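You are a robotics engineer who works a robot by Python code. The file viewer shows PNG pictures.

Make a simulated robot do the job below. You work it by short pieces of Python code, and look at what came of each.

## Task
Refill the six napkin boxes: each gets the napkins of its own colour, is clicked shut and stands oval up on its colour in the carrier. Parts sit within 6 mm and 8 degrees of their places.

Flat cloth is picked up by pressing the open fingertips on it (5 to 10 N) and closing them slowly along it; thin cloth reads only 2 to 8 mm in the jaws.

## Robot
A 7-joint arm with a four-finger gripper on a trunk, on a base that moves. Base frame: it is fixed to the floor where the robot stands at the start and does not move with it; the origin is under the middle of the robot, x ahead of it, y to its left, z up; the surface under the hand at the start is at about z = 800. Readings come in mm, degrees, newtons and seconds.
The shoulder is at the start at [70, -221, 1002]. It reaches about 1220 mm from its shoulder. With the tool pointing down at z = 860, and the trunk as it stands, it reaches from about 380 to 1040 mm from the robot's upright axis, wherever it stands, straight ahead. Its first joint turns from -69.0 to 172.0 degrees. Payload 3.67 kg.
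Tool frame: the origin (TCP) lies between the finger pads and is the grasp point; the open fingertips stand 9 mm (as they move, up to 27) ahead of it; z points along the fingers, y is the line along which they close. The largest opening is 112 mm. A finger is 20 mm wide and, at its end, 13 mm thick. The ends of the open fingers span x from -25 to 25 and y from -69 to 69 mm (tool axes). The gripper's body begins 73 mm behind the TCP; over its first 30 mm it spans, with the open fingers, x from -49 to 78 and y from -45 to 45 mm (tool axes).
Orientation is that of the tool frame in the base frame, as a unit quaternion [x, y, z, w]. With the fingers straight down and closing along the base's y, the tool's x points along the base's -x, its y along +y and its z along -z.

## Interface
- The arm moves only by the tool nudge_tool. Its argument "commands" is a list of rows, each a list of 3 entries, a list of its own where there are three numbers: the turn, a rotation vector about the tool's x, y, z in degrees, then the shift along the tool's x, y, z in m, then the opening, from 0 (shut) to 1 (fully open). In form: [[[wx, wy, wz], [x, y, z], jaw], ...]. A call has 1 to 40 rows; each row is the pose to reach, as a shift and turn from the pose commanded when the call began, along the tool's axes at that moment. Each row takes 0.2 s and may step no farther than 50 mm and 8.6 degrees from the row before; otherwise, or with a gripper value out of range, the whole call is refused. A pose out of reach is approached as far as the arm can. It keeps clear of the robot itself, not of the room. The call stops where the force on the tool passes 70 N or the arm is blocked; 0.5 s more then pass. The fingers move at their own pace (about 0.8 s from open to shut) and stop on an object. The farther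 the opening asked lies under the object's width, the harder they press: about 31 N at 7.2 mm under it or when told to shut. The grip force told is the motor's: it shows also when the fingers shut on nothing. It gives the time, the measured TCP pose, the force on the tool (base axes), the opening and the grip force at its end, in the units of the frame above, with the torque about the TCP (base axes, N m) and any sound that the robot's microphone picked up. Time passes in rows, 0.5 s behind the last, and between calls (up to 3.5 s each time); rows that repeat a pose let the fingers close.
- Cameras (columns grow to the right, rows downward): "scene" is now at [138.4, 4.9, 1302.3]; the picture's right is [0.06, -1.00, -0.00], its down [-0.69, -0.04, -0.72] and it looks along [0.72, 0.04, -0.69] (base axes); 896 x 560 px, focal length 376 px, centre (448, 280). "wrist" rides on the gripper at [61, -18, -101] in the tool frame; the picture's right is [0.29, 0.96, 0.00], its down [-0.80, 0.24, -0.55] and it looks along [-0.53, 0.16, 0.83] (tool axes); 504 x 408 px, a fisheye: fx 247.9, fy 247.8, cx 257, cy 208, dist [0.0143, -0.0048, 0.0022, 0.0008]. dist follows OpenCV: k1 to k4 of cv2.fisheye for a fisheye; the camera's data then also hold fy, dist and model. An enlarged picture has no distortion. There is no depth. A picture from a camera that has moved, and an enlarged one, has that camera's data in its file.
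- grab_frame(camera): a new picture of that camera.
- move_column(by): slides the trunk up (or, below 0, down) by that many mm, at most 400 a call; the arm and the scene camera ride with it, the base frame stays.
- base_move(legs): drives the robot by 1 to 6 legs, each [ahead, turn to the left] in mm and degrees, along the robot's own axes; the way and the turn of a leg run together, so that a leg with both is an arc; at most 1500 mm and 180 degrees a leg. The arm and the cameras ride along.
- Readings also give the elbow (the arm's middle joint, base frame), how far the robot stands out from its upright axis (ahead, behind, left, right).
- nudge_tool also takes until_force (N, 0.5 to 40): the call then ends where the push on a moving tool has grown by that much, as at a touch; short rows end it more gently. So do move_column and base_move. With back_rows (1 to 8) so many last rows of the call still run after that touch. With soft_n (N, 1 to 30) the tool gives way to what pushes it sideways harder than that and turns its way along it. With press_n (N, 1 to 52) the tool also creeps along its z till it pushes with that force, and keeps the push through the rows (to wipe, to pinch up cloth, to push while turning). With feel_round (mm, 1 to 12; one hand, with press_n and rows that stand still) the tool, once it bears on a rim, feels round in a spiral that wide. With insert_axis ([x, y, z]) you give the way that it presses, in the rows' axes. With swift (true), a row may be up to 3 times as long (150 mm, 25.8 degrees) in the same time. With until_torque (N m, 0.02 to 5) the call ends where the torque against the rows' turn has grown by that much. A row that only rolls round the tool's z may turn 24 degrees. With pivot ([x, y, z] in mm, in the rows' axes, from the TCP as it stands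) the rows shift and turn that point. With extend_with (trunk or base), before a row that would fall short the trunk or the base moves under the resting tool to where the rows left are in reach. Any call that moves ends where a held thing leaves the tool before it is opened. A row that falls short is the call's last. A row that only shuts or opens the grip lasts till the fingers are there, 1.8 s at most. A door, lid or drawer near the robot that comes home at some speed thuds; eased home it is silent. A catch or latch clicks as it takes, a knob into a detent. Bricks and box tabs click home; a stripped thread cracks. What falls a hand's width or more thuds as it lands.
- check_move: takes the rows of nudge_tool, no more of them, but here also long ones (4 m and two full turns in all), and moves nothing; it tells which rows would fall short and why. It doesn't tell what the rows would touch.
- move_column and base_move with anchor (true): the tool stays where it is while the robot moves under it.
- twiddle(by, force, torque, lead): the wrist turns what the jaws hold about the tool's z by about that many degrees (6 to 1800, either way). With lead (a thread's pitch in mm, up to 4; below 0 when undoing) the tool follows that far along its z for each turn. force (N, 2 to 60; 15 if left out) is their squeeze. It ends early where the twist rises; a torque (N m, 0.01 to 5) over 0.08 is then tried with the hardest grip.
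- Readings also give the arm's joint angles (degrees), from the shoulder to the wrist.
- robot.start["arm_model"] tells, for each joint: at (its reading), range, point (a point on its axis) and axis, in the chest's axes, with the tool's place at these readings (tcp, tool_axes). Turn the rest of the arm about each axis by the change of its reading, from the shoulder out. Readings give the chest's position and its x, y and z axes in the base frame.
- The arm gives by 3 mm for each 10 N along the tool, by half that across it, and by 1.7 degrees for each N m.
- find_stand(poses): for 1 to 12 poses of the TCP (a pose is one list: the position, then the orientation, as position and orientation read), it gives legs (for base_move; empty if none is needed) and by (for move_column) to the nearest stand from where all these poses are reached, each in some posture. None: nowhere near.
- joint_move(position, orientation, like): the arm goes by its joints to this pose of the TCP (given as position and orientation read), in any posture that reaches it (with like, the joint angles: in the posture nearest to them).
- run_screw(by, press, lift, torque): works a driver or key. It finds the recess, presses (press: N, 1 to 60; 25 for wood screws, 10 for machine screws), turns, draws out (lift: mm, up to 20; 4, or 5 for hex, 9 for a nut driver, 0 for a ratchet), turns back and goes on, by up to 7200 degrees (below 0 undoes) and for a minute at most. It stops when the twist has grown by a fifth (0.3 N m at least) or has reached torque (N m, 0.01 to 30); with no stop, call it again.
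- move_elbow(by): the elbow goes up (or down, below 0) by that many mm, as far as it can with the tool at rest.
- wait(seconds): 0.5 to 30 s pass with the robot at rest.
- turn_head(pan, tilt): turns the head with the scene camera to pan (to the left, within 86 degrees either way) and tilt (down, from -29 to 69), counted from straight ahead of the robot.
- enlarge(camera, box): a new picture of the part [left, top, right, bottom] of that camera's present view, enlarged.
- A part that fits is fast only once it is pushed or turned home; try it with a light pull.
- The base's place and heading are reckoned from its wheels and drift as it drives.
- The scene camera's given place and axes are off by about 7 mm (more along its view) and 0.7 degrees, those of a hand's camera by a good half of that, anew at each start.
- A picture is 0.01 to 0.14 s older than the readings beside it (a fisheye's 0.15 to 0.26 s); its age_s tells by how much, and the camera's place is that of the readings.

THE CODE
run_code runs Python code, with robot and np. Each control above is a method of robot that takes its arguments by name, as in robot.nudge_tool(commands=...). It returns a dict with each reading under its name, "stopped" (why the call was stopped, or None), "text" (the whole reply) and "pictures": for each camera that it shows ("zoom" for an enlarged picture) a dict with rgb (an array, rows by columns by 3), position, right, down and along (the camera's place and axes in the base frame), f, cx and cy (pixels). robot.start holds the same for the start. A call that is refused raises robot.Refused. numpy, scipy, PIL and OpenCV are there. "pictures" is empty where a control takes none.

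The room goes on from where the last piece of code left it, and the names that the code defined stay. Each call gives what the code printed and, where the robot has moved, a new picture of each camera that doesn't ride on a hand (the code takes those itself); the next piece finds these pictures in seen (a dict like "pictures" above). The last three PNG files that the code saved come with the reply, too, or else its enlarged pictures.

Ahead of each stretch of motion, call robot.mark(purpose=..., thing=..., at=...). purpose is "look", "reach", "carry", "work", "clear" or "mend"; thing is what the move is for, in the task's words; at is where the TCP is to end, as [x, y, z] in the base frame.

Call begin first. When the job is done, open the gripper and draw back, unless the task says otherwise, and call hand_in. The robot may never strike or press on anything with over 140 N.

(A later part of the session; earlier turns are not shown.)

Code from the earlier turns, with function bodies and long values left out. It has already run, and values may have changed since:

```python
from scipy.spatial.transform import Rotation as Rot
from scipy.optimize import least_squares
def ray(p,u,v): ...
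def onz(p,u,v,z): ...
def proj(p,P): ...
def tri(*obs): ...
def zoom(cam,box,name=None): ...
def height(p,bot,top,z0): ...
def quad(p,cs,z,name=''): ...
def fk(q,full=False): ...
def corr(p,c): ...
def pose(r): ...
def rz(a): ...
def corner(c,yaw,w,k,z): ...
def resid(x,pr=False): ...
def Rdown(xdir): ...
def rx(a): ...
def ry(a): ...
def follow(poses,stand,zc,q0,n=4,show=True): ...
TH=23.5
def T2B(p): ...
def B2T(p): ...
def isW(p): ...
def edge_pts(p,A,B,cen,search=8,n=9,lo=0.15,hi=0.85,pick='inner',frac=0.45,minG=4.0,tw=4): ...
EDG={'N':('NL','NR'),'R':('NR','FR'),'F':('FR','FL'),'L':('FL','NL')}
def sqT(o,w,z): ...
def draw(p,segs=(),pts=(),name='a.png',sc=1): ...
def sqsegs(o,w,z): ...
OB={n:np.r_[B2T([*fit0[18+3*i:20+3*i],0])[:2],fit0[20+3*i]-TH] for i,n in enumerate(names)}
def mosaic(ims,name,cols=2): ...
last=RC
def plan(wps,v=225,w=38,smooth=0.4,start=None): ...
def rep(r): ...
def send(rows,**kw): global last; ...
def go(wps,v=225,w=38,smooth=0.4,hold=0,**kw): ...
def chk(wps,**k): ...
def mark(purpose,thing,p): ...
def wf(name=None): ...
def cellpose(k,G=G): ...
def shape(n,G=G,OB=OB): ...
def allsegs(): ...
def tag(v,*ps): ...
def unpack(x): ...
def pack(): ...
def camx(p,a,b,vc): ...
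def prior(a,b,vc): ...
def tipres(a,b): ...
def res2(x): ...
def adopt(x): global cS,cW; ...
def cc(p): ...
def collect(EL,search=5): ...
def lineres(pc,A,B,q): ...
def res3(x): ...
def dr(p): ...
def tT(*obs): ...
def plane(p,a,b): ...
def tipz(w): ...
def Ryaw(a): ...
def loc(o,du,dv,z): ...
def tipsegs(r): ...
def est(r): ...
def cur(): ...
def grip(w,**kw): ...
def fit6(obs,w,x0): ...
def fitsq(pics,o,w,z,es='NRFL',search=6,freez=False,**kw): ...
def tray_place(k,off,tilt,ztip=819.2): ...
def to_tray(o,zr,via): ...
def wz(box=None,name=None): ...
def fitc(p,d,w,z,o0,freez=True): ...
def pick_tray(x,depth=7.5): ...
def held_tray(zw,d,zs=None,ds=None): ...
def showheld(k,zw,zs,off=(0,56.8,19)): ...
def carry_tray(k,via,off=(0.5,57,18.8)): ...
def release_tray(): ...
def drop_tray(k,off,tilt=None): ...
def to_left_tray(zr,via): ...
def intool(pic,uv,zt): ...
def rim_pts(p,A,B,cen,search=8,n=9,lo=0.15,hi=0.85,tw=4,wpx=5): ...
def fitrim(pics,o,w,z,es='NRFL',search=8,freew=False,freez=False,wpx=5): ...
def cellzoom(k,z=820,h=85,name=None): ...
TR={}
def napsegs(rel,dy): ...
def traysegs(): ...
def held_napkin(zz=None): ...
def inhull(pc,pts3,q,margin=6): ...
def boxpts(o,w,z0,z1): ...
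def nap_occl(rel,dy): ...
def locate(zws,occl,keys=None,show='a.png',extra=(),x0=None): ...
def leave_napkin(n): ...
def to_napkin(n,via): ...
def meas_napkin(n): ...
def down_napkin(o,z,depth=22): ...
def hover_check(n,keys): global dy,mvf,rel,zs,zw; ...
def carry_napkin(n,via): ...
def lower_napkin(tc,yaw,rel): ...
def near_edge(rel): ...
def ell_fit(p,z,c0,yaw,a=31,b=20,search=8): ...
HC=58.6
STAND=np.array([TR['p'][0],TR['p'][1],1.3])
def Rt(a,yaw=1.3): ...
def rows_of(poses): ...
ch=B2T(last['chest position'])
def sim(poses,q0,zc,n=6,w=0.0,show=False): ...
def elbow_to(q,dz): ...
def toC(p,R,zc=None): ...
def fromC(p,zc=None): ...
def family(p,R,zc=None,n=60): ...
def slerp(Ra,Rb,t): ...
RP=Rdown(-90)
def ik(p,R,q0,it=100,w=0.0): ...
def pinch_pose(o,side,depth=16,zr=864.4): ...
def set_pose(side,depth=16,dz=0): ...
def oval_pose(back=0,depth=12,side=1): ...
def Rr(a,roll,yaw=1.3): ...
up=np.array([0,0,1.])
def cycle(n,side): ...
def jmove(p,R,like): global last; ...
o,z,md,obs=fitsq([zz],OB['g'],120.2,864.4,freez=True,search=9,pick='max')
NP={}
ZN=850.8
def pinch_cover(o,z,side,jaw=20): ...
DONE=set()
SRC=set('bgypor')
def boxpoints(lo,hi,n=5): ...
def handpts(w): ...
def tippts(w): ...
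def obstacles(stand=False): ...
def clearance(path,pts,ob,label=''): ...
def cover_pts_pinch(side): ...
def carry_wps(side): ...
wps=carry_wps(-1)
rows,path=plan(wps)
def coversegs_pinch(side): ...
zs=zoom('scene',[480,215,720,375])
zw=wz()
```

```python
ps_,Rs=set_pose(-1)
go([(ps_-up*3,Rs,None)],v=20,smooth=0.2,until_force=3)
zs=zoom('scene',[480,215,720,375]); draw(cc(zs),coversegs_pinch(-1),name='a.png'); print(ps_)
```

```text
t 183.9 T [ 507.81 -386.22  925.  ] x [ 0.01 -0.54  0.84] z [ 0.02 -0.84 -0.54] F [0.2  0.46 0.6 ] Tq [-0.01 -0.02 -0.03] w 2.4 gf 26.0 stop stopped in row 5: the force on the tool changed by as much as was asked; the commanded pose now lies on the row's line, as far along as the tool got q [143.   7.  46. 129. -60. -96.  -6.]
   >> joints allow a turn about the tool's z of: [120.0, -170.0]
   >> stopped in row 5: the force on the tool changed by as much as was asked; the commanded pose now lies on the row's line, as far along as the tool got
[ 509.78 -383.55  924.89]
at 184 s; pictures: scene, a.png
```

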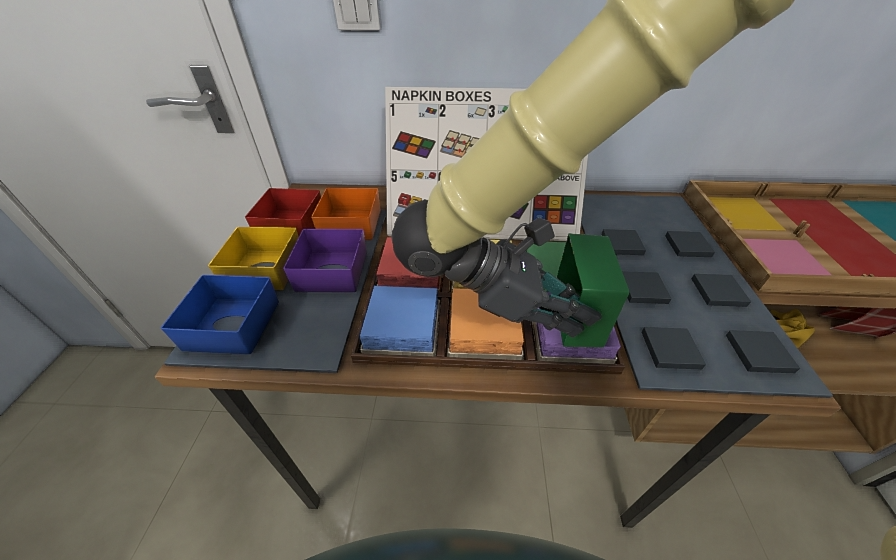

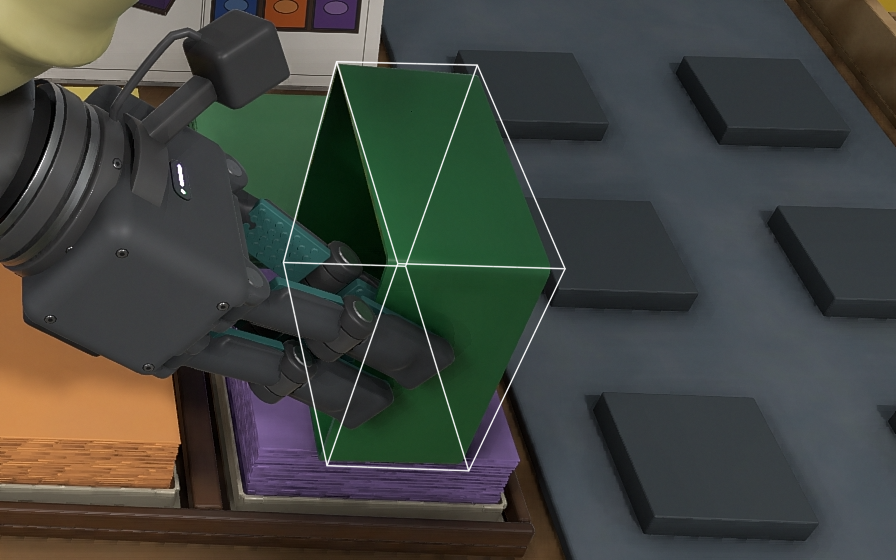

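```python
def over_wps():
    p,R=cur(); po,Ro=oval_pose(); pre=oval_pose(28)[0]
    return [(p-22*R[:,2],None,20,70),(p-52*R[:,2]+up*8,None,20,130),(np.array([p[0]*0.6+po[0]*0.4,-352,1012]),Rr(-30,30),30),(np.array([po[0]-10,-440,1030]),Rr(15,85),50),(np.array([po[0],-512,985]),Rr(60,145),60),(pre+[0,-12,14],Rr(86,176),60),(pre,Ro,60,80)]
wps=over_wps(); rows,path=plan(wps); ob=obstacles(True)
clearance(path[4:],tippts(60),ob,'tips'); clearance(path,handpts(40),ob,'hand'); chk(wps)
```

```text
tips 32 [(10, 0, 'standing'), (35, 31, 'cell p'), (36, 31, 'cell g'), (72, 31, 'pedestals')]
hand 36 [(6, 0, 'standing'), (34, 35, 'pedestals'), (47, 35, 'cell p'), (48, 35, 'shelf')]
36 rows; every row is in reach
at 184 s; pictures: scene
```

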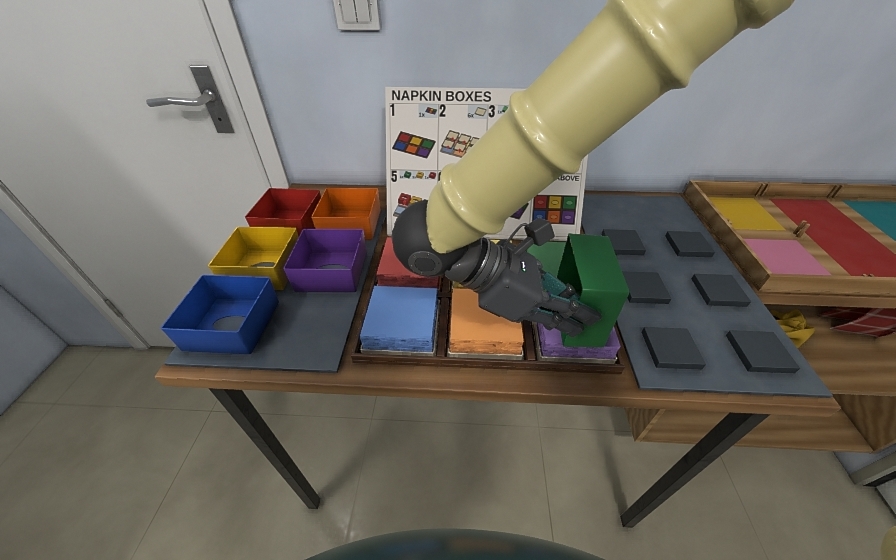

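```python
def rowclear(path,pts,o,lo,hi):
    return [round(np.linalg.norm(np.maximum(np.maximum(lo-(Q:=((p+pts@R.T)-[o[0],o[1],0])@rz(o[2])),Q-hi),0),axis=1).min()) for p,R in path]
print([rowclear([pr],np.vstack([tippts(r_[2]*112),handpts(r_[2]*112)]),*ob['standing'])[0] for pr,r_ in zip(path,rows)])
print(sim(path,last['joint angles'],ch[2],n=1)[0][::3].round(0))
```

```text
[0, 0, 0, 5, 8, 11, 14, 19, 23, 23, 19, 18, 18, 20, 23, 23, 24, 28, 26, 24, 22, 19, 21, 19, 22, 28, 32, 36, 36, 32, 28, 27, 27, 24, 20, 17]
[[ 143.    7.   46.  129.  -60.  -96.   -6.    0.  430. -513. 1403.]
 [ 145.    6.   50.  126.  -55.  -98.   -7.    0.  415. -502. 1416.]
 [ 149.   13.   50.  124.  -53.  -92.    1.    0.  382. -566. 1430.]
 [ 152.   21.   48.  122.  -50.  -85.   11.    0.  350. -636. 1430.]
 [ 153.   29.   44.  121.  -46.  -79.   20.    0.  329. -708. 1408.]
 [ 156.   38.   40.  121.  -42.  -72.   29.    0.  299. -778. 1378.]
 [ 158.   46.   36.  121.  -38.  -65.   39.    0.  267. -837. 1339.]
 [ 156.   53.   33.  119.  -30.  -63.   46.    0.  259. -879. 1292.]
 [ 155.   60.   29.  118.  -21.  -60.   54.    0.  241. -919. 1239.]
 [ 156.   68.   25.  119.  -14.  -56.   63.    0.  214. -953. 1181.]
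 [ 148.   72.   25.  119.   -2.  -54.   65.    0.  220. -966. 1137.]
 [ 137.   73.   28.  119.   14.  -54.   63.    0.  236. -969. 1104.]]
at 184 s; pictures: none, as the robot has not moved
```

```python
mark('clear','green box cover standing on its side',cur()[0]-52*cur()[1][:,2]); grip(20)
mark('reach','green box cover, through its oval',oval_pose()[0])
go(over_wps())
zw=wz(None,'a.png'); zs=zoom('scene',[520,205,760,365],'b.png')
```

```text
t 184.4 T [ 508.16 -385.17  924.3 ] x [ 0.01 -0.54  0.84] z [ 0.02 -0.84 -0.54] F [ 0.33  0.51 -1.  ] Tq [ 0.    0.   -0.02] w 20.0 gf 0.1 stop None q [143.   7.  46. 129. -60. -96.  -6.]
   >> mean force: [0.23, 0.11, 0.23]
   >> joints allow a turn about the tool's z of: [120.0, -170.0]
t 192.1 T [ 607.67 -488.85  911.9 ] x [ 0. -0.  1.] z [-0.02  1.    0.  ] F [-0.51  1.09  0.5 ] Tq [ 0.01 -0.01 -0.02] w 59.1 gf 0.0 stop None q [133.  72.  28. 119.  20. -55.  61.]
   >> joints allow a turn about the tool's z of: [160.0, -250.0]
at 192 s; pictures: scene, a.png, b.png
```

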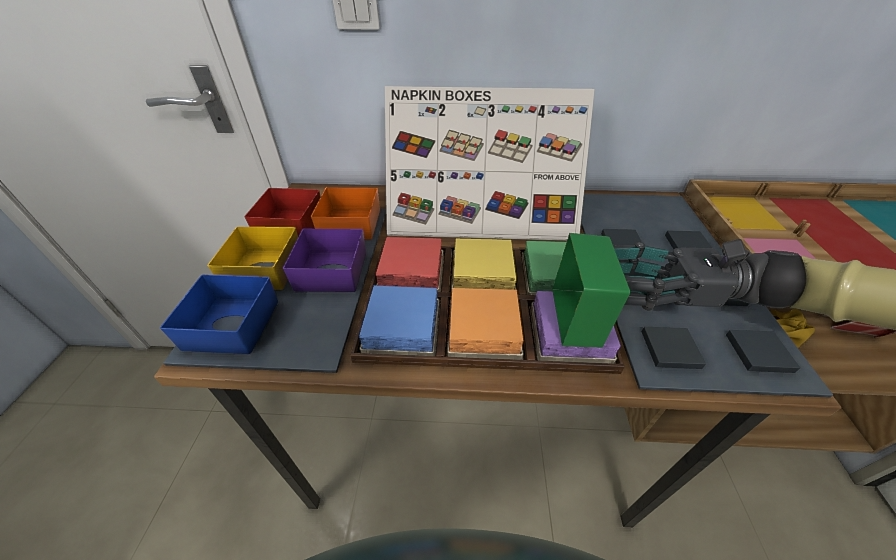

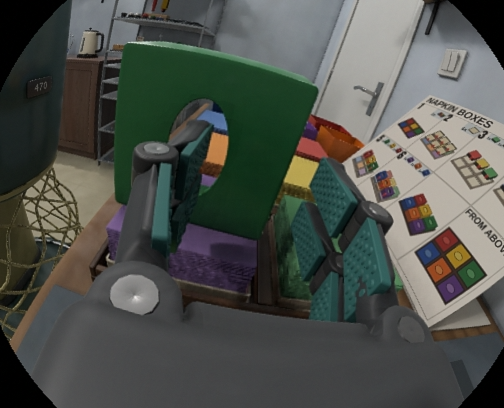

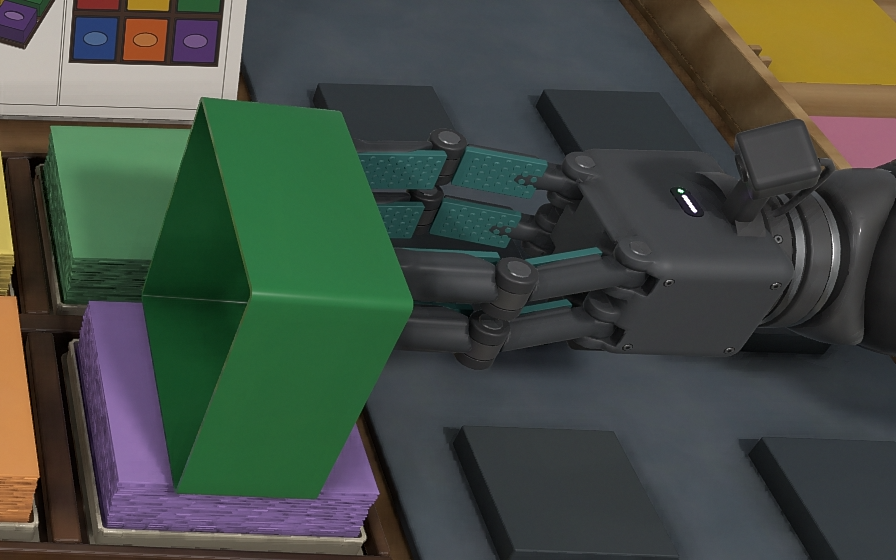

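```python
WC_=120.2; OA,OBb=33.6,19.2
def face_model():
    """edge samples (point, tangent, outward normal) of the oval face; x along the oval, z into the cover"""
    S=[]
    for f in np.linspace(-0.8,0.8,13)*WC_/2:
        h=WC_/2; S+=[([h,f,0],[0,1,0],[1,0,0]),([-h,f,0],[0,1,0],[-1,0,0]),([f,h,0],[1,0,0],[0,1,0]),([f,-h,0],[1,0,0],[0,-1,0])]
    n0=len(S)
    for t in np.radians(np.arange(0,360,10)):
        T=np.array([-OA*np.sin(t),OBb*np.cos(t),0]); T/=np.linalg.norm(T); S.append(([OA*np.cos(t),OBb*np.sin(t),0],T,[-T[1],T[0],0]))
    return [np.array([s_[i] for s_ in S],float) for i in range(3)],n0
(FM,FT,FN),FN0=face_model()
def finger_hulls(w):
    H=[]
    for sy in (1,-1):
        H.append(np.array([[x,sy*y,z] for x in (-26,26) for y in (w/2-1,w/2+15) for z in (tipz(w)+1,tipz(w)-44)]))
        H.append(np.array([[x,sy*y,z] for x in (-27,27) for y in (w/2-1,w/2+23) for z in (tipz(w)-40,tipz(w)-64)]))
    return H
def fit_face(pics,c0,R0f,sig=(5,5,5,1,1,1),searches=(5,2.5,1.2),show='a.png',oval=True,pick='max'):
    """c0,R0f: face centre and axes in the table frame"""
    x=np.zeros(6); p,R=cur(); occl=[[T2B(p+R@v) for v in h] for h in finger_hulls(last['gripper_width'])]
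    def place(x): return np.array(c0)+R0f@x[:3],R0f@Rot.from_rotvec(np.radians(x[3:])).as_matrix()
    B_=rz(TH)
    for se in searches:
        c,Rf=place(x); obs=[]
        for pic in pics:
            pc=cc(pic); idx=[];Q=[]
            for i in range(len(FM) if oval else FN0):
                M=B_@(c+Rf@FM[i]); t=B_@Rf@FT[i]; n=B_@Rf@FN[i]
                if (M-pc['position'])@pc['along']<25: continue
                a_,b_,c_,d_=proj(pc,[M-4*t,M+4*t,M,M+n]); L=np.linalg.norm(b_-a_); tt=(b_-a_)/L; sc=abs((d_-c_)@[-tt[1],tt[0]])
                if sc<0.7: continue
                k=max(4,60/L*1.0)
                q=edge_pts(pc,M-k*t,M+k*t,M-5*n,search=max(2.5,se*sc),n=1,lo=.5,hi=.5,pick=pick,minG=1.5,tw=2)
                if q and not any(inhull(pc,h,q,3)[0] for h in occl): idx.append(i);Q.append(q[0])
            if idx: obs.append((pic,pc,np.array(idx),np.array(Q)))
        def f(x):
            c,Rf=place(x); out=[]
            for pic,pc,idx,Q in obs:
                M=(c+FM[idx]@Rf.T)@B_.T; t=FT[idx]@Rf.T@B_.T; a=proj(pc,M); d=proj(pc,M+t)-a; d/=np.linalg.norm(d,axis=1)[:,None]
                out.append((Q-a)[:,0]*-d[:,1]+(Q-a)[:,1]*d[:,0])
            return np.r_[np.concatenate(out),x/np.array(sig)]
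        s=least_squares(f,x,loss='cauchy' if se<4 else 'soft_l1',f_scale=0.7); x=s.x
    c,Rf=place(x); print('face shift',x,'n',len(s.fun),'med',np.median(np.abs(s.fun)).round(2))
    if show:
        sg=[(B_@(c+Rf@(FM[i]-2.5*FT[i])),B_@(c+Rf@(FM[i]+2.5*FT[i]))) for i in range(len(FM))]
        mosaic([draw(pc,sg,Q,name=None,sc=1.8 if isW(pic) else 1) for pic,pc,idx,Q in obs],show,len(obs))
    return c,Rf
po,Ro=oval_pose(); c0=loc(STAND,0,-HC/2,ZN+60.2)
zw=wz([105,30,335,270])
c,Rf=fit_face([zw],c0,Ro,sig=(5,5,5,2,1,1))
p,R=cur(); print('centre',c,'in tool',R.T@(c-p),np.degrees(Rot.from_matrix(R.T@Rf).as_rotvec()))
```

```text
face shift [-1.21 -2.62  5.69 -0.87  0.54 -0.16] n 68 med 0.42
centre [ 567.67 -440.55  909.79] in tool [ -2.04 -38.94  48.65] [-0.89  0.49 -0.38]
at 192 s; pictures: a.png
```

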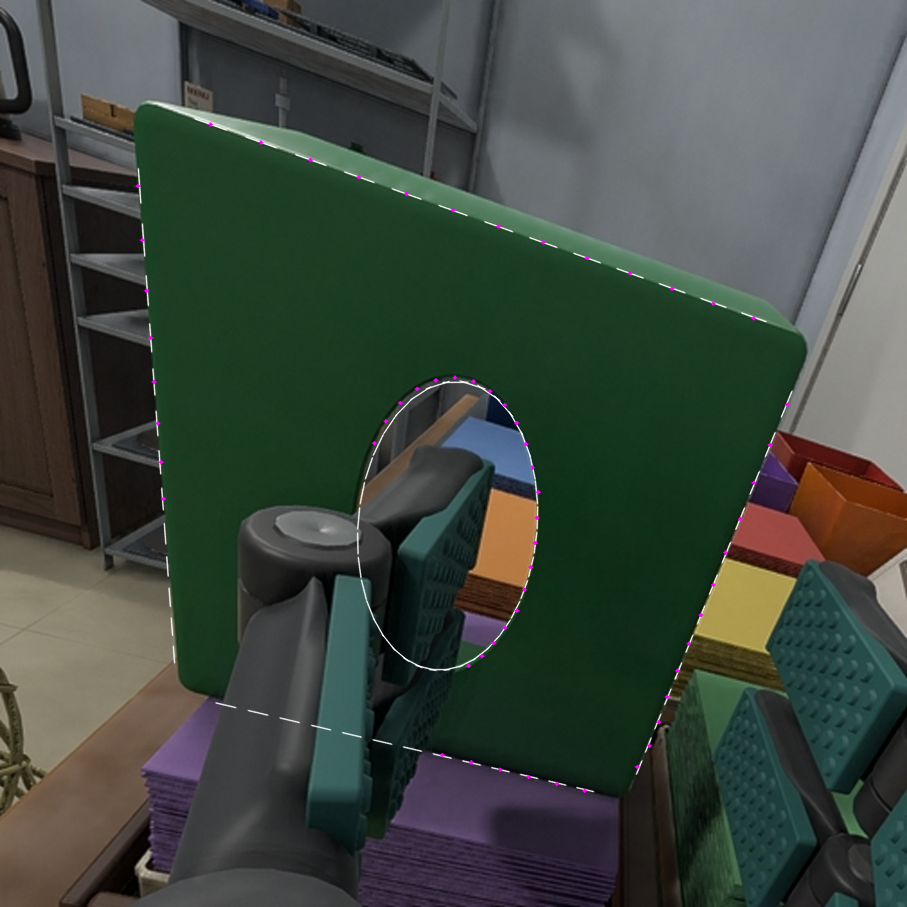

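```python
zs=zoom('scene',[545,225,645,355],'a.png'); print(zs['rgb'].shape)
for nm,uv,z in (('bottom rim near',(177,491),ZN),('bottom face near',(318,497),ZN)): pass
zs0_=zoom('scene',[520,205,760,365]); pc=cc(zs0_)
print('bottom near',B2T(onz(pc,177,491,ZN)),B2T(onz(pc,319,497,ZN)),'bottom far rim',B2T(onz(pc,143,296,ZN)))
print('top rim',B2T(onz(pc,250,294,ZN+120.2)),B2T(onz(pc,202,97,ZN+120.2)))
for h in (120.2,119,118): print('top face',h,B2T(onz(pc,413,303,ZN+h)),B2T(onz(pc,342,111,ZN+h)))
print('tips',p+R@[0,0,25])
draw(pc,tipsegs(last),name='b.png');
```

```text
(560, 896, 3)
bottom near [ 511.67 -387.83  850.8 ] [ 512.65 -446.8   850.8 ] bottom far rim [ 628.44 -388.74  850.8 ]
top rim [ 508.67 -388.58  971.  ] [ 627.03 -390.71  971.  ]
top face 120.2 [ 508.02 -445.31  971.  ] [ 621.06 -447.24  971.  ]
top face 119 [ 509.27 -446.04  969.8 ] [ 622.71 -447.98  969.8 ]
top face 118 [ 510.3  -446.64  968.8 ] [ 624.08 -448.59  968.8 ]
tips [ 607.16 -463.3   911.66]
at 192 s; pictures: a.png, b.png
```

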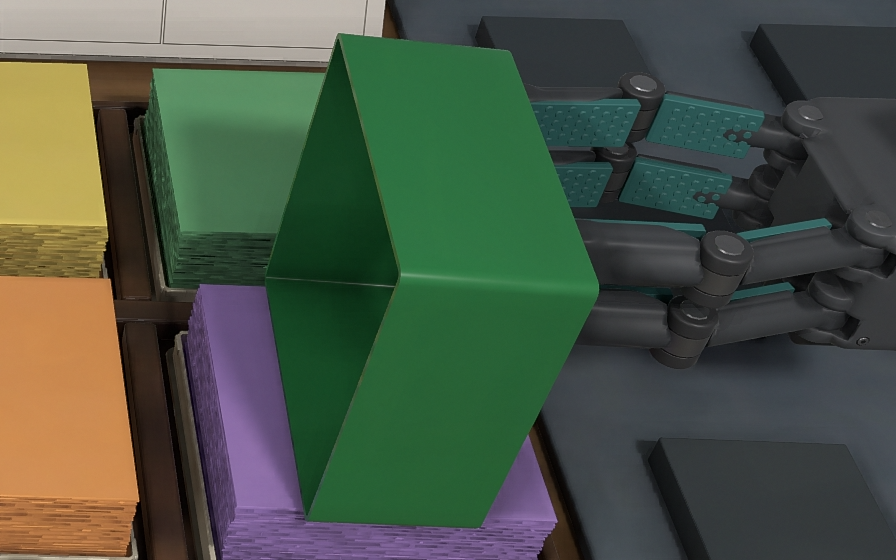

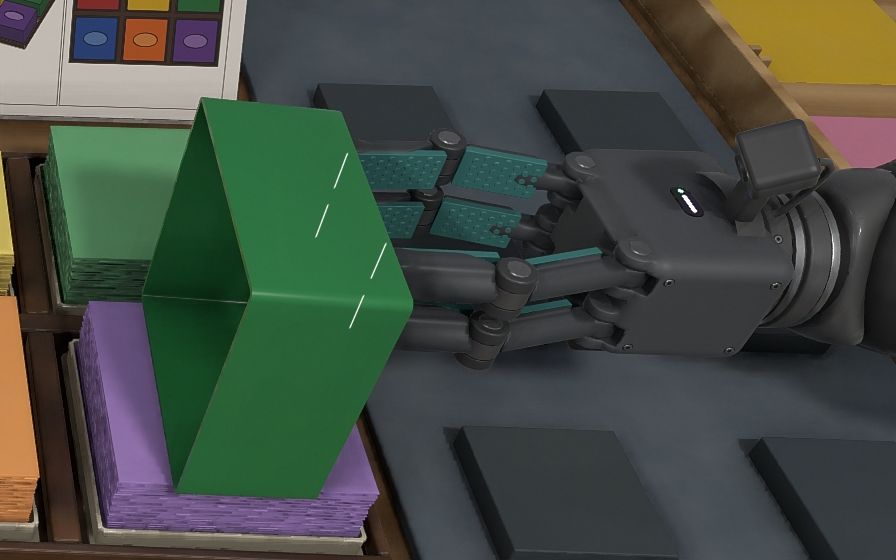

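```python
for wv in (115,116,117,118):
    WC_=wv; (FM,FT,FN),FN0=face_model()
    c,Rf=fit_face([zw],c0,Ro,sig=(8,8,8,4,4,2),show='a.png' if wv==116 else None)
    print(wv,'centre',c,'in tool',R.T@(c-p),np.degrees(Rot.from_matrix(R.T@Rf).as_rotvec()))
```

```text
face shift [ 1.48 -2.42 -1.   -2.71  1.68 -0.15] n 67 med 0.29
115 centre [ 568.02 -447.23  912.48] in tool [  0.66 -38.76  41.96] [-2.73  1.64 -0.37]
face shift [ 0.94 -2.43  0.29 -2.28  1.47 -0.13] n 68 med 0.27
116 centre [ 567.98 -445.94  911.94] in tool [  0.12 -38.76  43.25] [-2.3   1.43 -0.36]
face shift [ 0.43 -2.49  1.55 -2.01  1.28 -0.15] n 68 med 0.2
117 centre [ 567.89 -444.68  911.43] in tool [ -0.39 -38.82  44.52] [-2.03  1.24 -0.38]
face shift [-0.03 -2.62  2.81 -1.89  1.11 -0.2 ] n 69 med 0.22
118 centre [ 567.74 -443.43  910.97] in tool [ -0.86 -38.95  45.77] [-1.91  1.06 -0.43]
at 192 s; pictures: a.png
```

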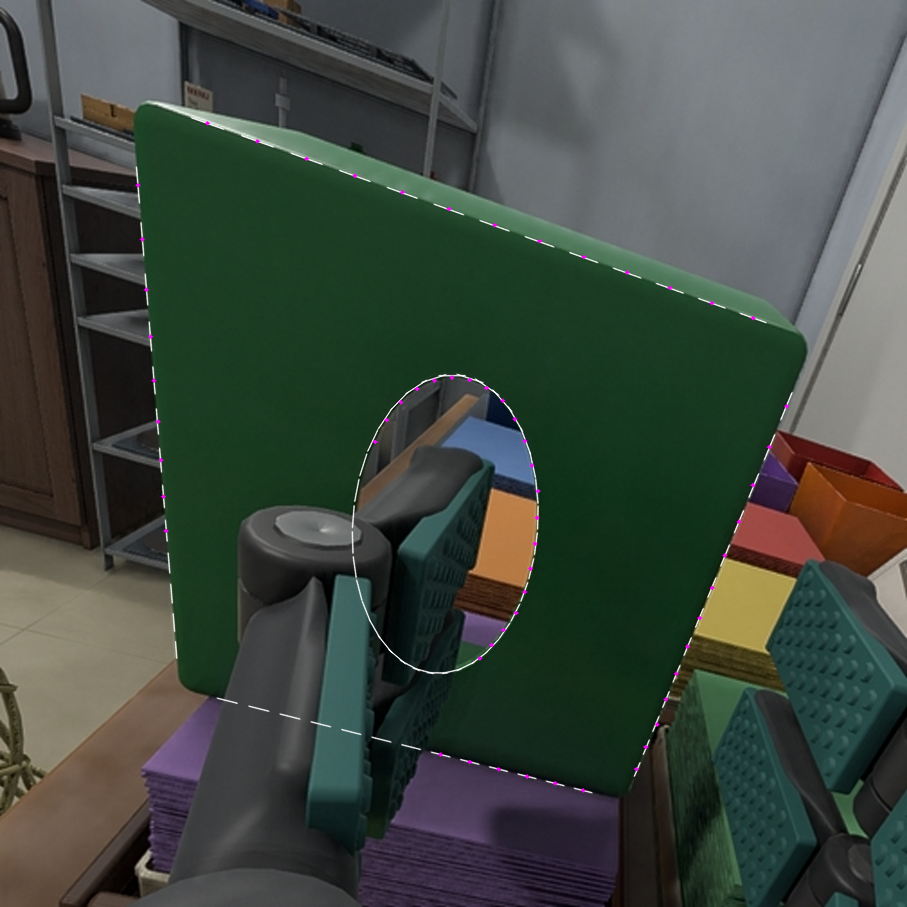

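```python
WC_=117; (FM,FT,FN),FN0=face_model()
c,Rf=fit_face([zw],c0,Ro,sig=(8,8,8,4,4,2),show=None)
def insert(c,Rf,depth=12):
    Rg=Rf@rx(-1.47); tip=c+Rf@np.array([0,35.7,depth]); pg=tip-26.4*Rg[:,2]
    go([(pg-19*Rg[:,2],Rg,58,25),(pg,None,None,30)],smooth=0.2); return pg,Rg
pg,Rg=insert(c,Rf)
zw=wz([95,0,345,270]); c2,Rf2=fit_face([zw],c,Rf,sig=(8,8,8,4,4,2)); p,R=cur(); print(c2,R.T@(c2-p),np.degrees(Rot.from_matrix(R.T@Rf2).as_rotvec()))
zoom('scene',[545,225,705,355],'b.png');
```

```text
face shift [ 0.43 -2.49  1.55 -2.01  1.28 -0.15] n 68 med 0.2
t 193.7 T [ 601.77 -459.79  910.4 ] x [-0.   -0.02  1.  ] z [0.04 1.   0.02] F [-0.93  0.62  0.8 ] Tq [ 0.01 -0.03  0.  ] w 58.6 gf 0.1 stop None q [131.  72.  30. 123.  24. -48.  57.]
   >> joints allow a turn about the tool's z of: [150.0, -250.0]
face shift [-0.34 -0.31  0.66 -0.1   0.23  0.12] n 65 med 0.12
[ 567.59 -444.01  911.11] [  0.57 -34.91  14.04] [1.3  0.44 0.16]
at 194 s; pictures: scene, a.png, b.png
```

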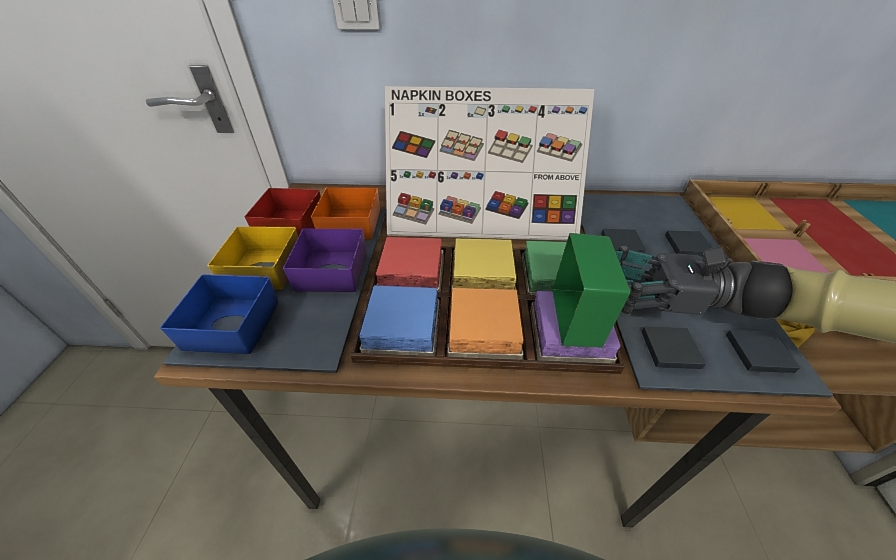

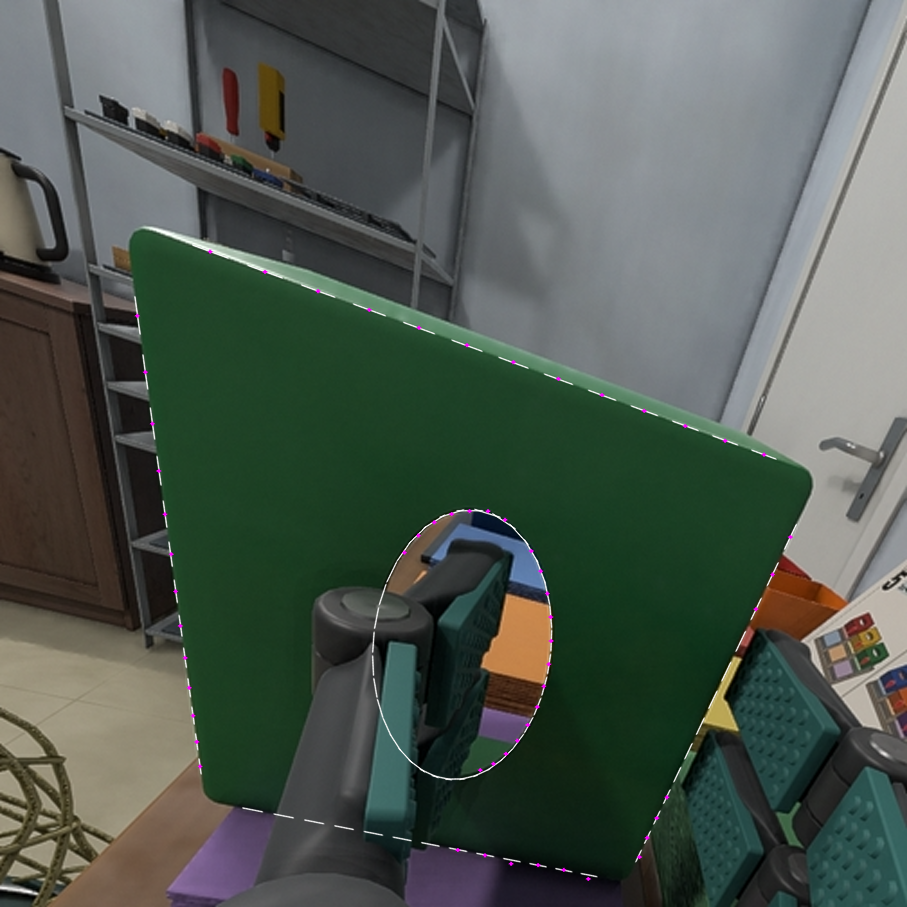

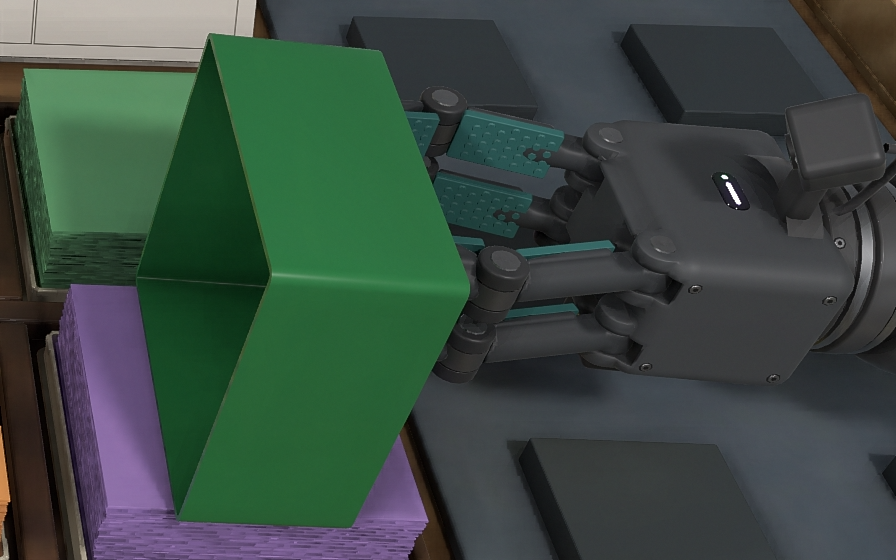

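```python
grip(36)
def held_cover(show='a.png'):
    p,R=cur(); zw=wz([95,0,345,270])
    c,Rf=fit_face([zw],p+R@HF[0],R@HF[1],sig=(8,8,8,4,4,3),show=show)
    HF[0]=R.T@(c-p); HF[1]=R.T@Rf; print('in hand',HF[0],np.degrees(Rot.from_matrix(HF[1]).as_rotvec()))
HF=[np.array([0,-35.5,14.2]),rx(1.47)]
held_cover()
```

```text
t 194.3 T [ 601.79 -458.49  912.2 ] x [-0.   -0.02  1.  ] z [0.04 1.   0.02] F [ 0.14 -0.17  1.3 ] Tq [-0.02  0.1  -0.04] w 46.0 gf 27.7 stop None q [131.  72.  30. 123.  24. -48.  57.]
   >> mean force: [-0.01, -0.24, 0.45]
   >> joints allow a turn about the tool's z of: [150.0, -250.0]
face shift [-0.01 -0.29 -1.64  0.01  0.37 -0.14] n 59 med 0.14
in hand [ -0.01 -35.75  12.55] [ 1.48  0.37 -0.14]
at 194 s; pictures: scene, a.png
```

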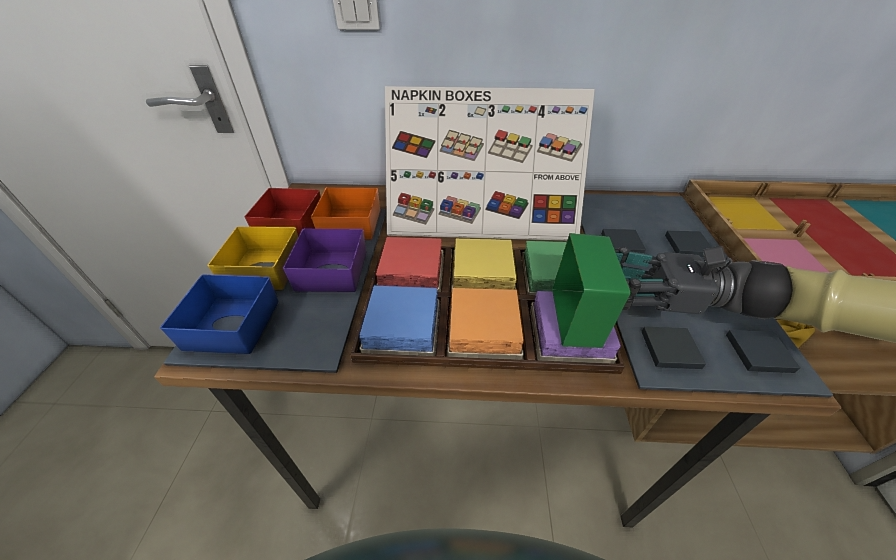

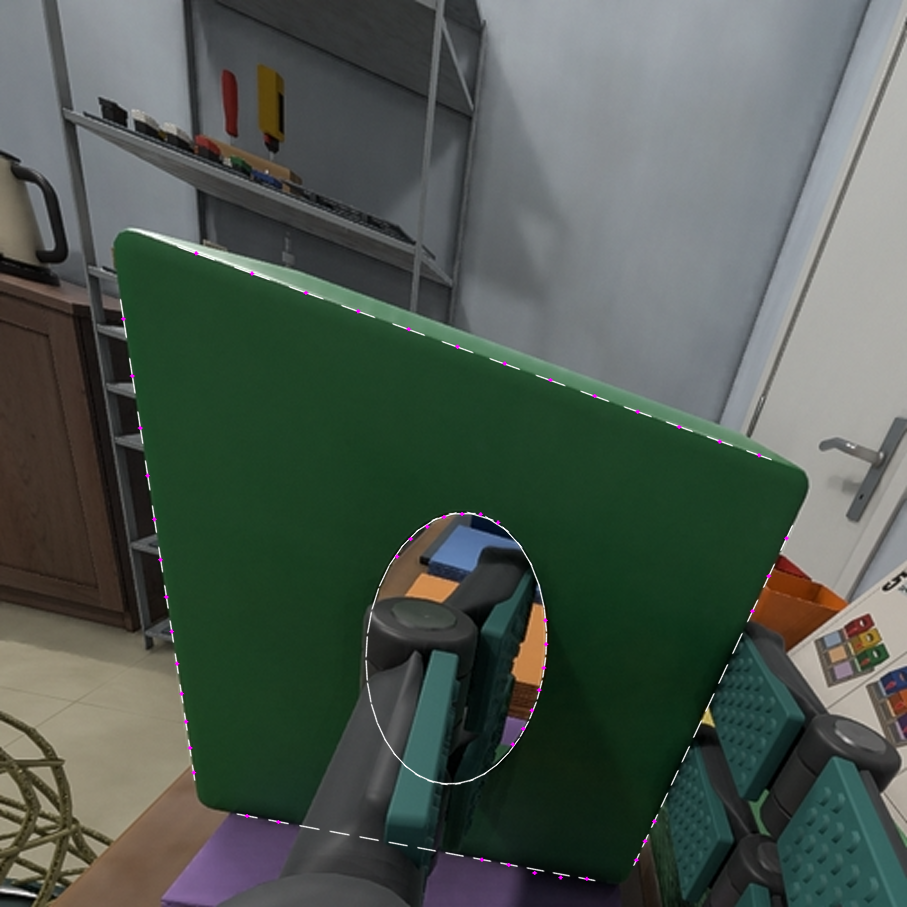

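```python
def cover_pts(): return HF[0]+boxpoints([-60.2,-60.2,0],[60.2,60.2,HC],7)@HF[1].T
def tool_for(cu,cv,yaw,zrim):
    Rf=rz(yaw)@RP; Rt_=Rf@HF[1].T; return np.array([cu,cv,zrim+HC])-Rt_@HF[0],Rt_
def place_wps(k):
    p,R=cur(); t=TR[k]; pf,Rf=tool_for(*t,ZN+7)
    mid=lambda f,z: np.r_[(p*(1-f)+pf*f)[:2],z]
    return [(p+up*12,None,None,60),(p+up*42+[0,0,0],Rr(84,170),None,130),(mid(0.25,995),Rr(60,130),None),(mid(0.65,1000),Rr(28,62),None),(mid(0.97,965),slerp(Rf,Rr(28,62),0.1),None),(pf+up*12,Rf,None,90),(pf,None,None,40)]
wps=place_wps('g'); rows,path=plan(wps); ob=obstacles()
clearance(path[2:-3],cover_pts(),ob,'cover'); clearance(path,handpts(46),ob,'hand'); chk(wps)
print([round((p+cover_pts()@R.T)[:,2].min()) for p,R in path])
```

```text
cover 27 [(6, 5, 'cell p'), (16, 10, 'cell g'), (36, 26, 'cell y'), (44, 26, 'cell o')]
hand 32 [(32, 0, 'pedestals'), (38, 0, 'cell p'), (40, 0, 'cell g'), (48, 0, 'table')]
32 rows; every row is in reach
[855, 862, 867, 867, 864, 860, 857, 857, 858, 860, 862, 862, 865, 868, 873, 878, 883, 882, 883, 884, 884, 884, 884, 884, 885, 886, 887, 884, 876, 866, 860, 858]
at 194 s; pictures: scene
```

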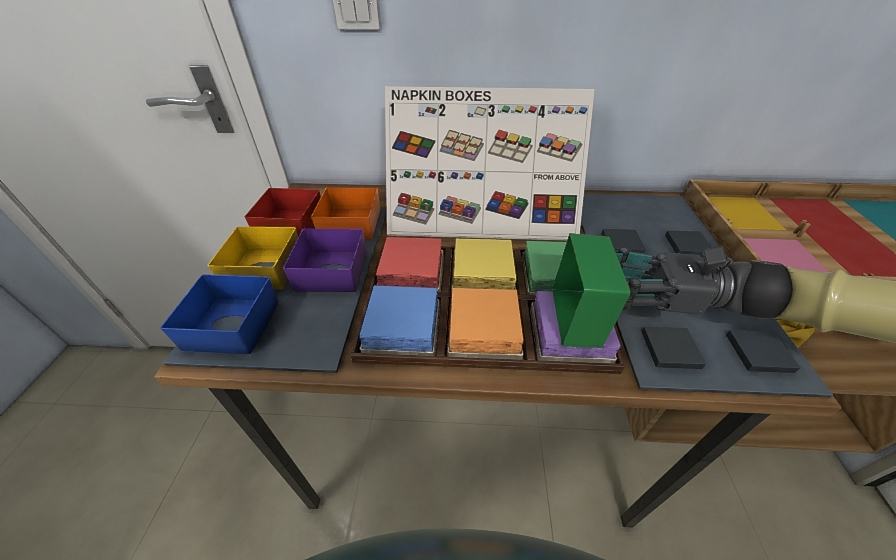

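```python
def place_wps(k,zmin=886):
    p,R=cur(); t=TR[k]; pf,Rf=tool_for(*t,ZN+7); cp=cover_pts(); cm=HF[0]+HF[1]@[0,0,HC/2]
    c0_=p+R@cm; c1_=pf+Rf@cm; W=[(p+up*10,None,None,60),(p+up*28,None,None,130)]
    for f in (0.1,0.25,0.4,0.55,0.7,0.85):
        Rk=Rr(90*(1-f),180*(1-f)); g=np.clip((f-0.05)/0.85,0,1); c=c0_*(1-g)+c1_*g
        c[2]=zmin-((cp-cm)@Rk.T)[:,2].min(); W.append((c-Rk@cm,Rk,None))
    return W+[(pf+up*24,Rf,None),(pf+up*8,Rf,None,90),(pf,None,None,40)]
wps=place_wps('g'); rows,path=plan(wps)
clearance(path[2:-3],cover_pts(),ob,'cover'); clearance(path,handpts(46),ob,'hand'); chk(wps)
print([round((p+cover_pts()@R.T)[:,2].min()) for p,R in path])
mark('carry','green box cover, oval up, over the green napkins',tool_for(*TR['g'],808.8)[0])
go(wps)
def coversegs():
    p,R=cur(); c=[[T2B(p+R@(HF[0]+HF[1]@np.array([a*h,b*h,z]))) for a,b in ((1,1),(1,-1),(-1,-1),(-1,1))] for z,h in ((0,58.5),(HC,60.1))]; S=[]
    for i in range(4): S+=[(c[0][i],c[0][(i+1)%4]),(c[1][i],c[1][(i+1)%4]),(c[0][i],c[1][i])]
    return S
held_cover(); wz(None,'c.png')
zs=cellzoom('g',925,90); draw(cc(zs),coversegs()+[s_ for k in NP for s_ in sqsegs(TR[k],109,ZN)],name='b.png');
```

```text
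cover 27 [(28, 0, 'cell p'), (28, 26, 'cell g'), (36, 26, 'cell y'), (44, 26, 'cell o')]
hand 32 [(32, 0, 'pedestals'), (39, 0, 'cell p'), (41, 0, 'cell g'), (48, 0, 'table')]
32 rows; every row is in reach
[855, 867, 879, 882, 884, 884, 882, 883, 884, 884, 882, 883, 885, 887, 889, 892, 887, 884, 883, 884, 885, 885, 885, 885, 885, 885, 884, 883, 878, 868, 860, 858]
t 201.0 T [ 675.17 -410.36  929.7 ] x [ 0.01 -1.   -0.01] z [-0.02  0.01 -1.  ] F [ 0.42  0.47 -1.4 ] Tq [0.02 0.01 0.  ] w 46.0 gf 27.6 stop None q [138.  38.  47. 114. -57. -70. -35.]
   >> joints allow a turn about the tool's z of: [270.0, -140.0]
face shift [ 2.59  1.07 -2.1  -0.21 -0.41 -0.4 ] n 53 med 0.19
in hand [  2.57 -34.63  10.46] [ 1.27 -0.03 -0.55]
at 201 s; pictures: scene, a.png, c.png, b.png
```

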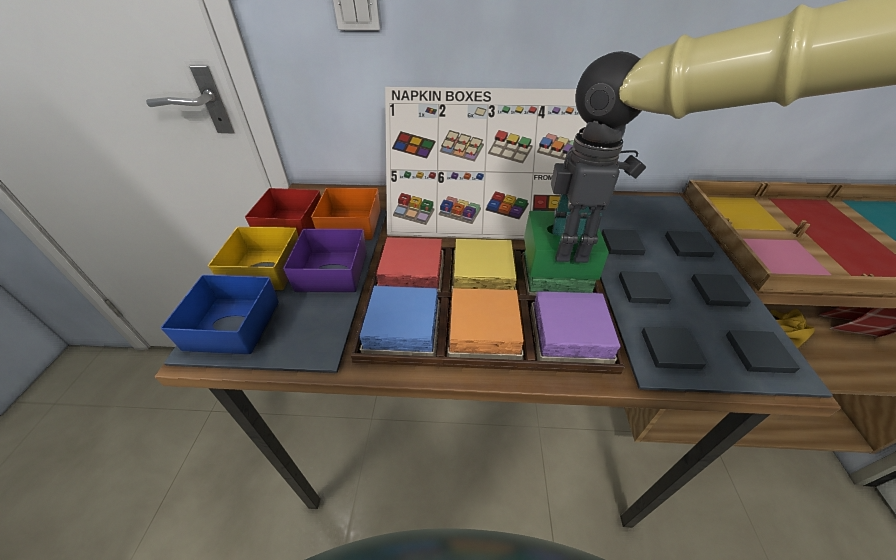

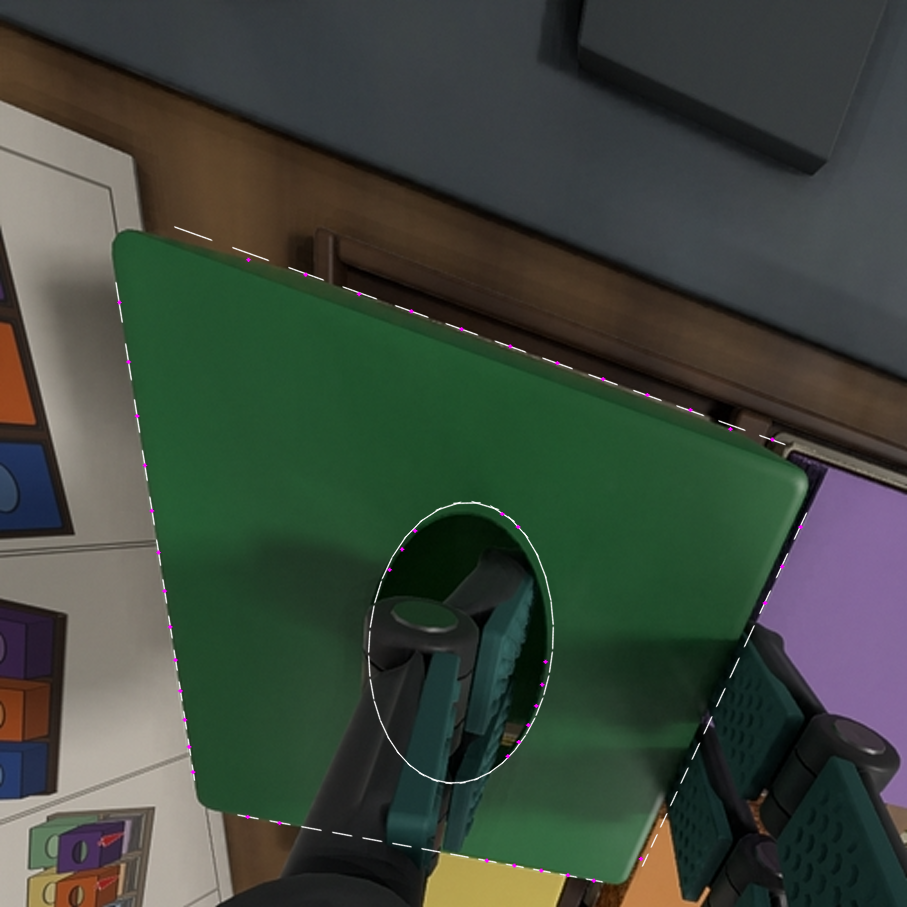

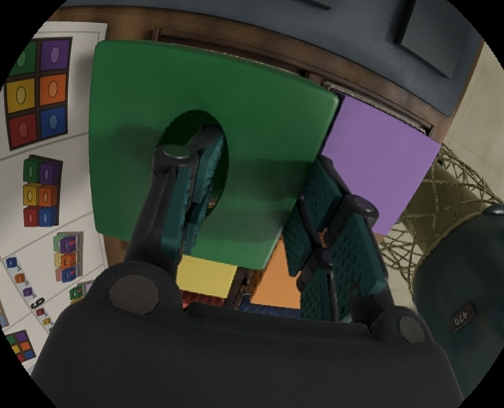

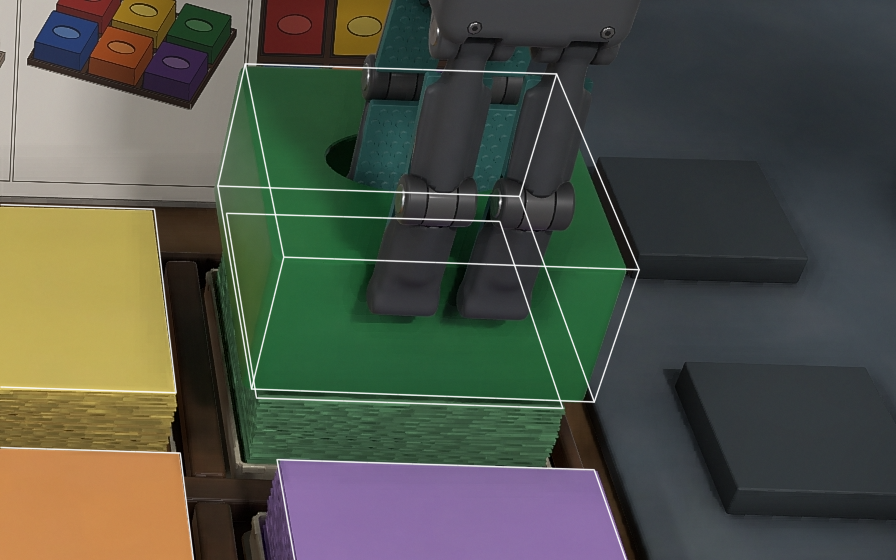

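```python
HF=[np.array([-0.01,-35.75,12.55]),Rot.from_rotvec(np.radians([1.48,0.37,-0.14])).as_matrix()]
ZN=850.6
for k in NP:
    o_,d_=ray(cc(seen['scene']),*proj(cc(seen['scene']),T2B([NP[k][0],NP[k][1],851.5]))[0]); NP[k][:2]=B2T(o_+d_*(ZN-o_[2])/d_[2])[:2]
CV={}
def refs():
    L=[]
    for k in TR:
        if k in DONE: L.append((k,CV[k],117,867.2,'max'))
        else: L+=[(k,NP[k],108.9,ZN,'inner'),(k,TR[k],114.9,820.5,'rim')]
    return L
def hand_hulls(w):
    p,R=cur(); return [[T2B(p+R@v) for v in h] for h in finger_hulls(w)]
def blocked(o,M,skip):
    """is the sight line from o to M (table frame) cut by a stack or box?"""
    for k in TR:
        w,zt=(120.4,867.2) if k in DONE else (110.5,ZN)
        if M[2]>zt-0.5: continue
        ts=np.linspace((zt-o[2])/(M[2]-o[2]),0.995,12); Q=(o+ts[:,None]*(M-o)-[TR[k][0],TR[k][1],0])@rz(TR[k][2])
        if (np.abs(Q[:,:2]).max(1)<w/2+0.3).any(): return True
    return False
def locate2(zws,occl,show='a.png',extra=(),sig=(3,3,2,0.25),skip=(),ses=(3.5,2.0,1.2)):
    p,R=cur(); x=np.zeros(4)
    def mv(P,x): return T2B(p+rz(x[3])@(B2T(P)-p)+x[:3])
    for it,se in enumerate(ses):
        obs=[]
        for zw in zws:
            pc=cc(zw); oT=B2T(pc['position'])
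            for k,o,w,z,kind in refs():
                if k in skip: continue
                c=sqT(o,w,z); cen=T2B([o[0],o[1],z])
                for e in 'NRFL':
                    A,B=c[EDG[e][0]],c[EDG[e][1]]; nn=((A+B)/2-cen)/(w/2); q=[]
                    for f in np.linspace(0.12,0.88,13):
                        M=A*(1-f)+B*f; d=(B-A)/w*6
                        if (M-pc['position'])@pc['along']<30 or blocked(oT,B2T(M),k): continue
                        a_,b_,c_,d_=proj(pc,[M-d,M+d,M,M+nn]); t=(b_-a_)/np.linalg.norm(b_-a_); sc=abs((d_-c_)@[-t[1],t[0]])
                        if sc<0.8 or sc>14: continue
                        if any(inhull(pc,oc,[c_],3+se*sc)[0] for oc in occl): continue
                        if kind=='rim': q+=rim_pts(pc,mv(M-d,x),mv(M+d,x),mv(M-20*nn,x),search=se*sc,n=1,lo=0.5,hi=0.5,wpx=max(3,2.0*sc))
                        else: q+=edge_pts(pc,mv(M-2*d,x),mv(M+2*d,x),mv(M-20*nn,x),search=max(2.5,se*sc),n=1,lo=0.5,hi=0.5,pick=kind,minG=2,frac=0.3)
                    if len(q): obs.append((zw,pc,A,B,np.array(q),k+e+kind))
        f=lambda x: np.r_[np.concatenate([lineres(pc,mv(A,x),mv(B,x),q) for _,pc,A,B,q,_ in obs]),x/np.array(sig)]
        s=least_squares(f,x,loss='cauchy' if it else 'soft_l1',f_scale=0.7); x=s.x
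    print('shift',x,'n',len(s.fun),'med',np.median(np.abs(s.fun)).round(2),{nm:(len(q),float(np.median(lineres(pc,mv(A,x),mv(B,x),q)).round(1))) for _,pc,A,B,q,nm in obs})
    if show: mosaic([draw(cc(zw),[(mv(A,x),mv(B,x)) for z_,_,A,B,_,_ in obs if z_ is zw]+list(extra),[u for z_,_,_,_,q,_ in obs if z_ is zw for u in q],name=None,sc=1.5) for zw in zws],show,len(zws))
    return x,lambda P: B2T(mv(T2B(P),x))
def cover_occl(): return [[a for s_ in coversegs() for a in s_]]+hand_hulls(46)
zw1=wz([290,70,450,250]); zw2=wz([160,235,310,315])
xs,mvf=locate2([zw1,zw2],cover_occl(),extra=coversegs()[::3])
def rimpose():
    p,R=cur(); Rf=R@HF[1]; return p+R@HF[0]+Rf@[0,0,HC],np.degrees(np.arctan2(Rf[0,0],-Rf[1,0])),Rf[:,2]
print('rim',rimpose(),'tray',mvf([*TR['g'][:2],820.5]),TR['g'][2]+xs[3])
draw(cc(zs),coversegs()+[s_ for k in NP for s_ in sqsegs(NP[k],109,ZN)],name='b.png');
```

```text
shift [-1.47  0.29  0.21 -0.02] n 75 med 0.26 {'pNinner': (12, -0.0), 'pRinner': (13, 0.2), 'pRrim': (13, -0.0), 'rRinner': (2, 0.9), 'yNinner': (7, -1.9), 'yLinner': (5, -0.1), 'bRinner': (2, 1.7), 'bFrim': (4, -0.6), 'oFinner': (7, -0.2), 'oLinner': (5, 1.0), 'oFrim': (1, 2.9)}
rim (array([ 710.52, -409.56,  858.03]), np.float64(0.8789888740255821), array([ 0.,  0., -1.])) tray [ 708.12 -410.    820.71] 1.078369358425255
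at 201 s; pictures: a.png, b.png
```

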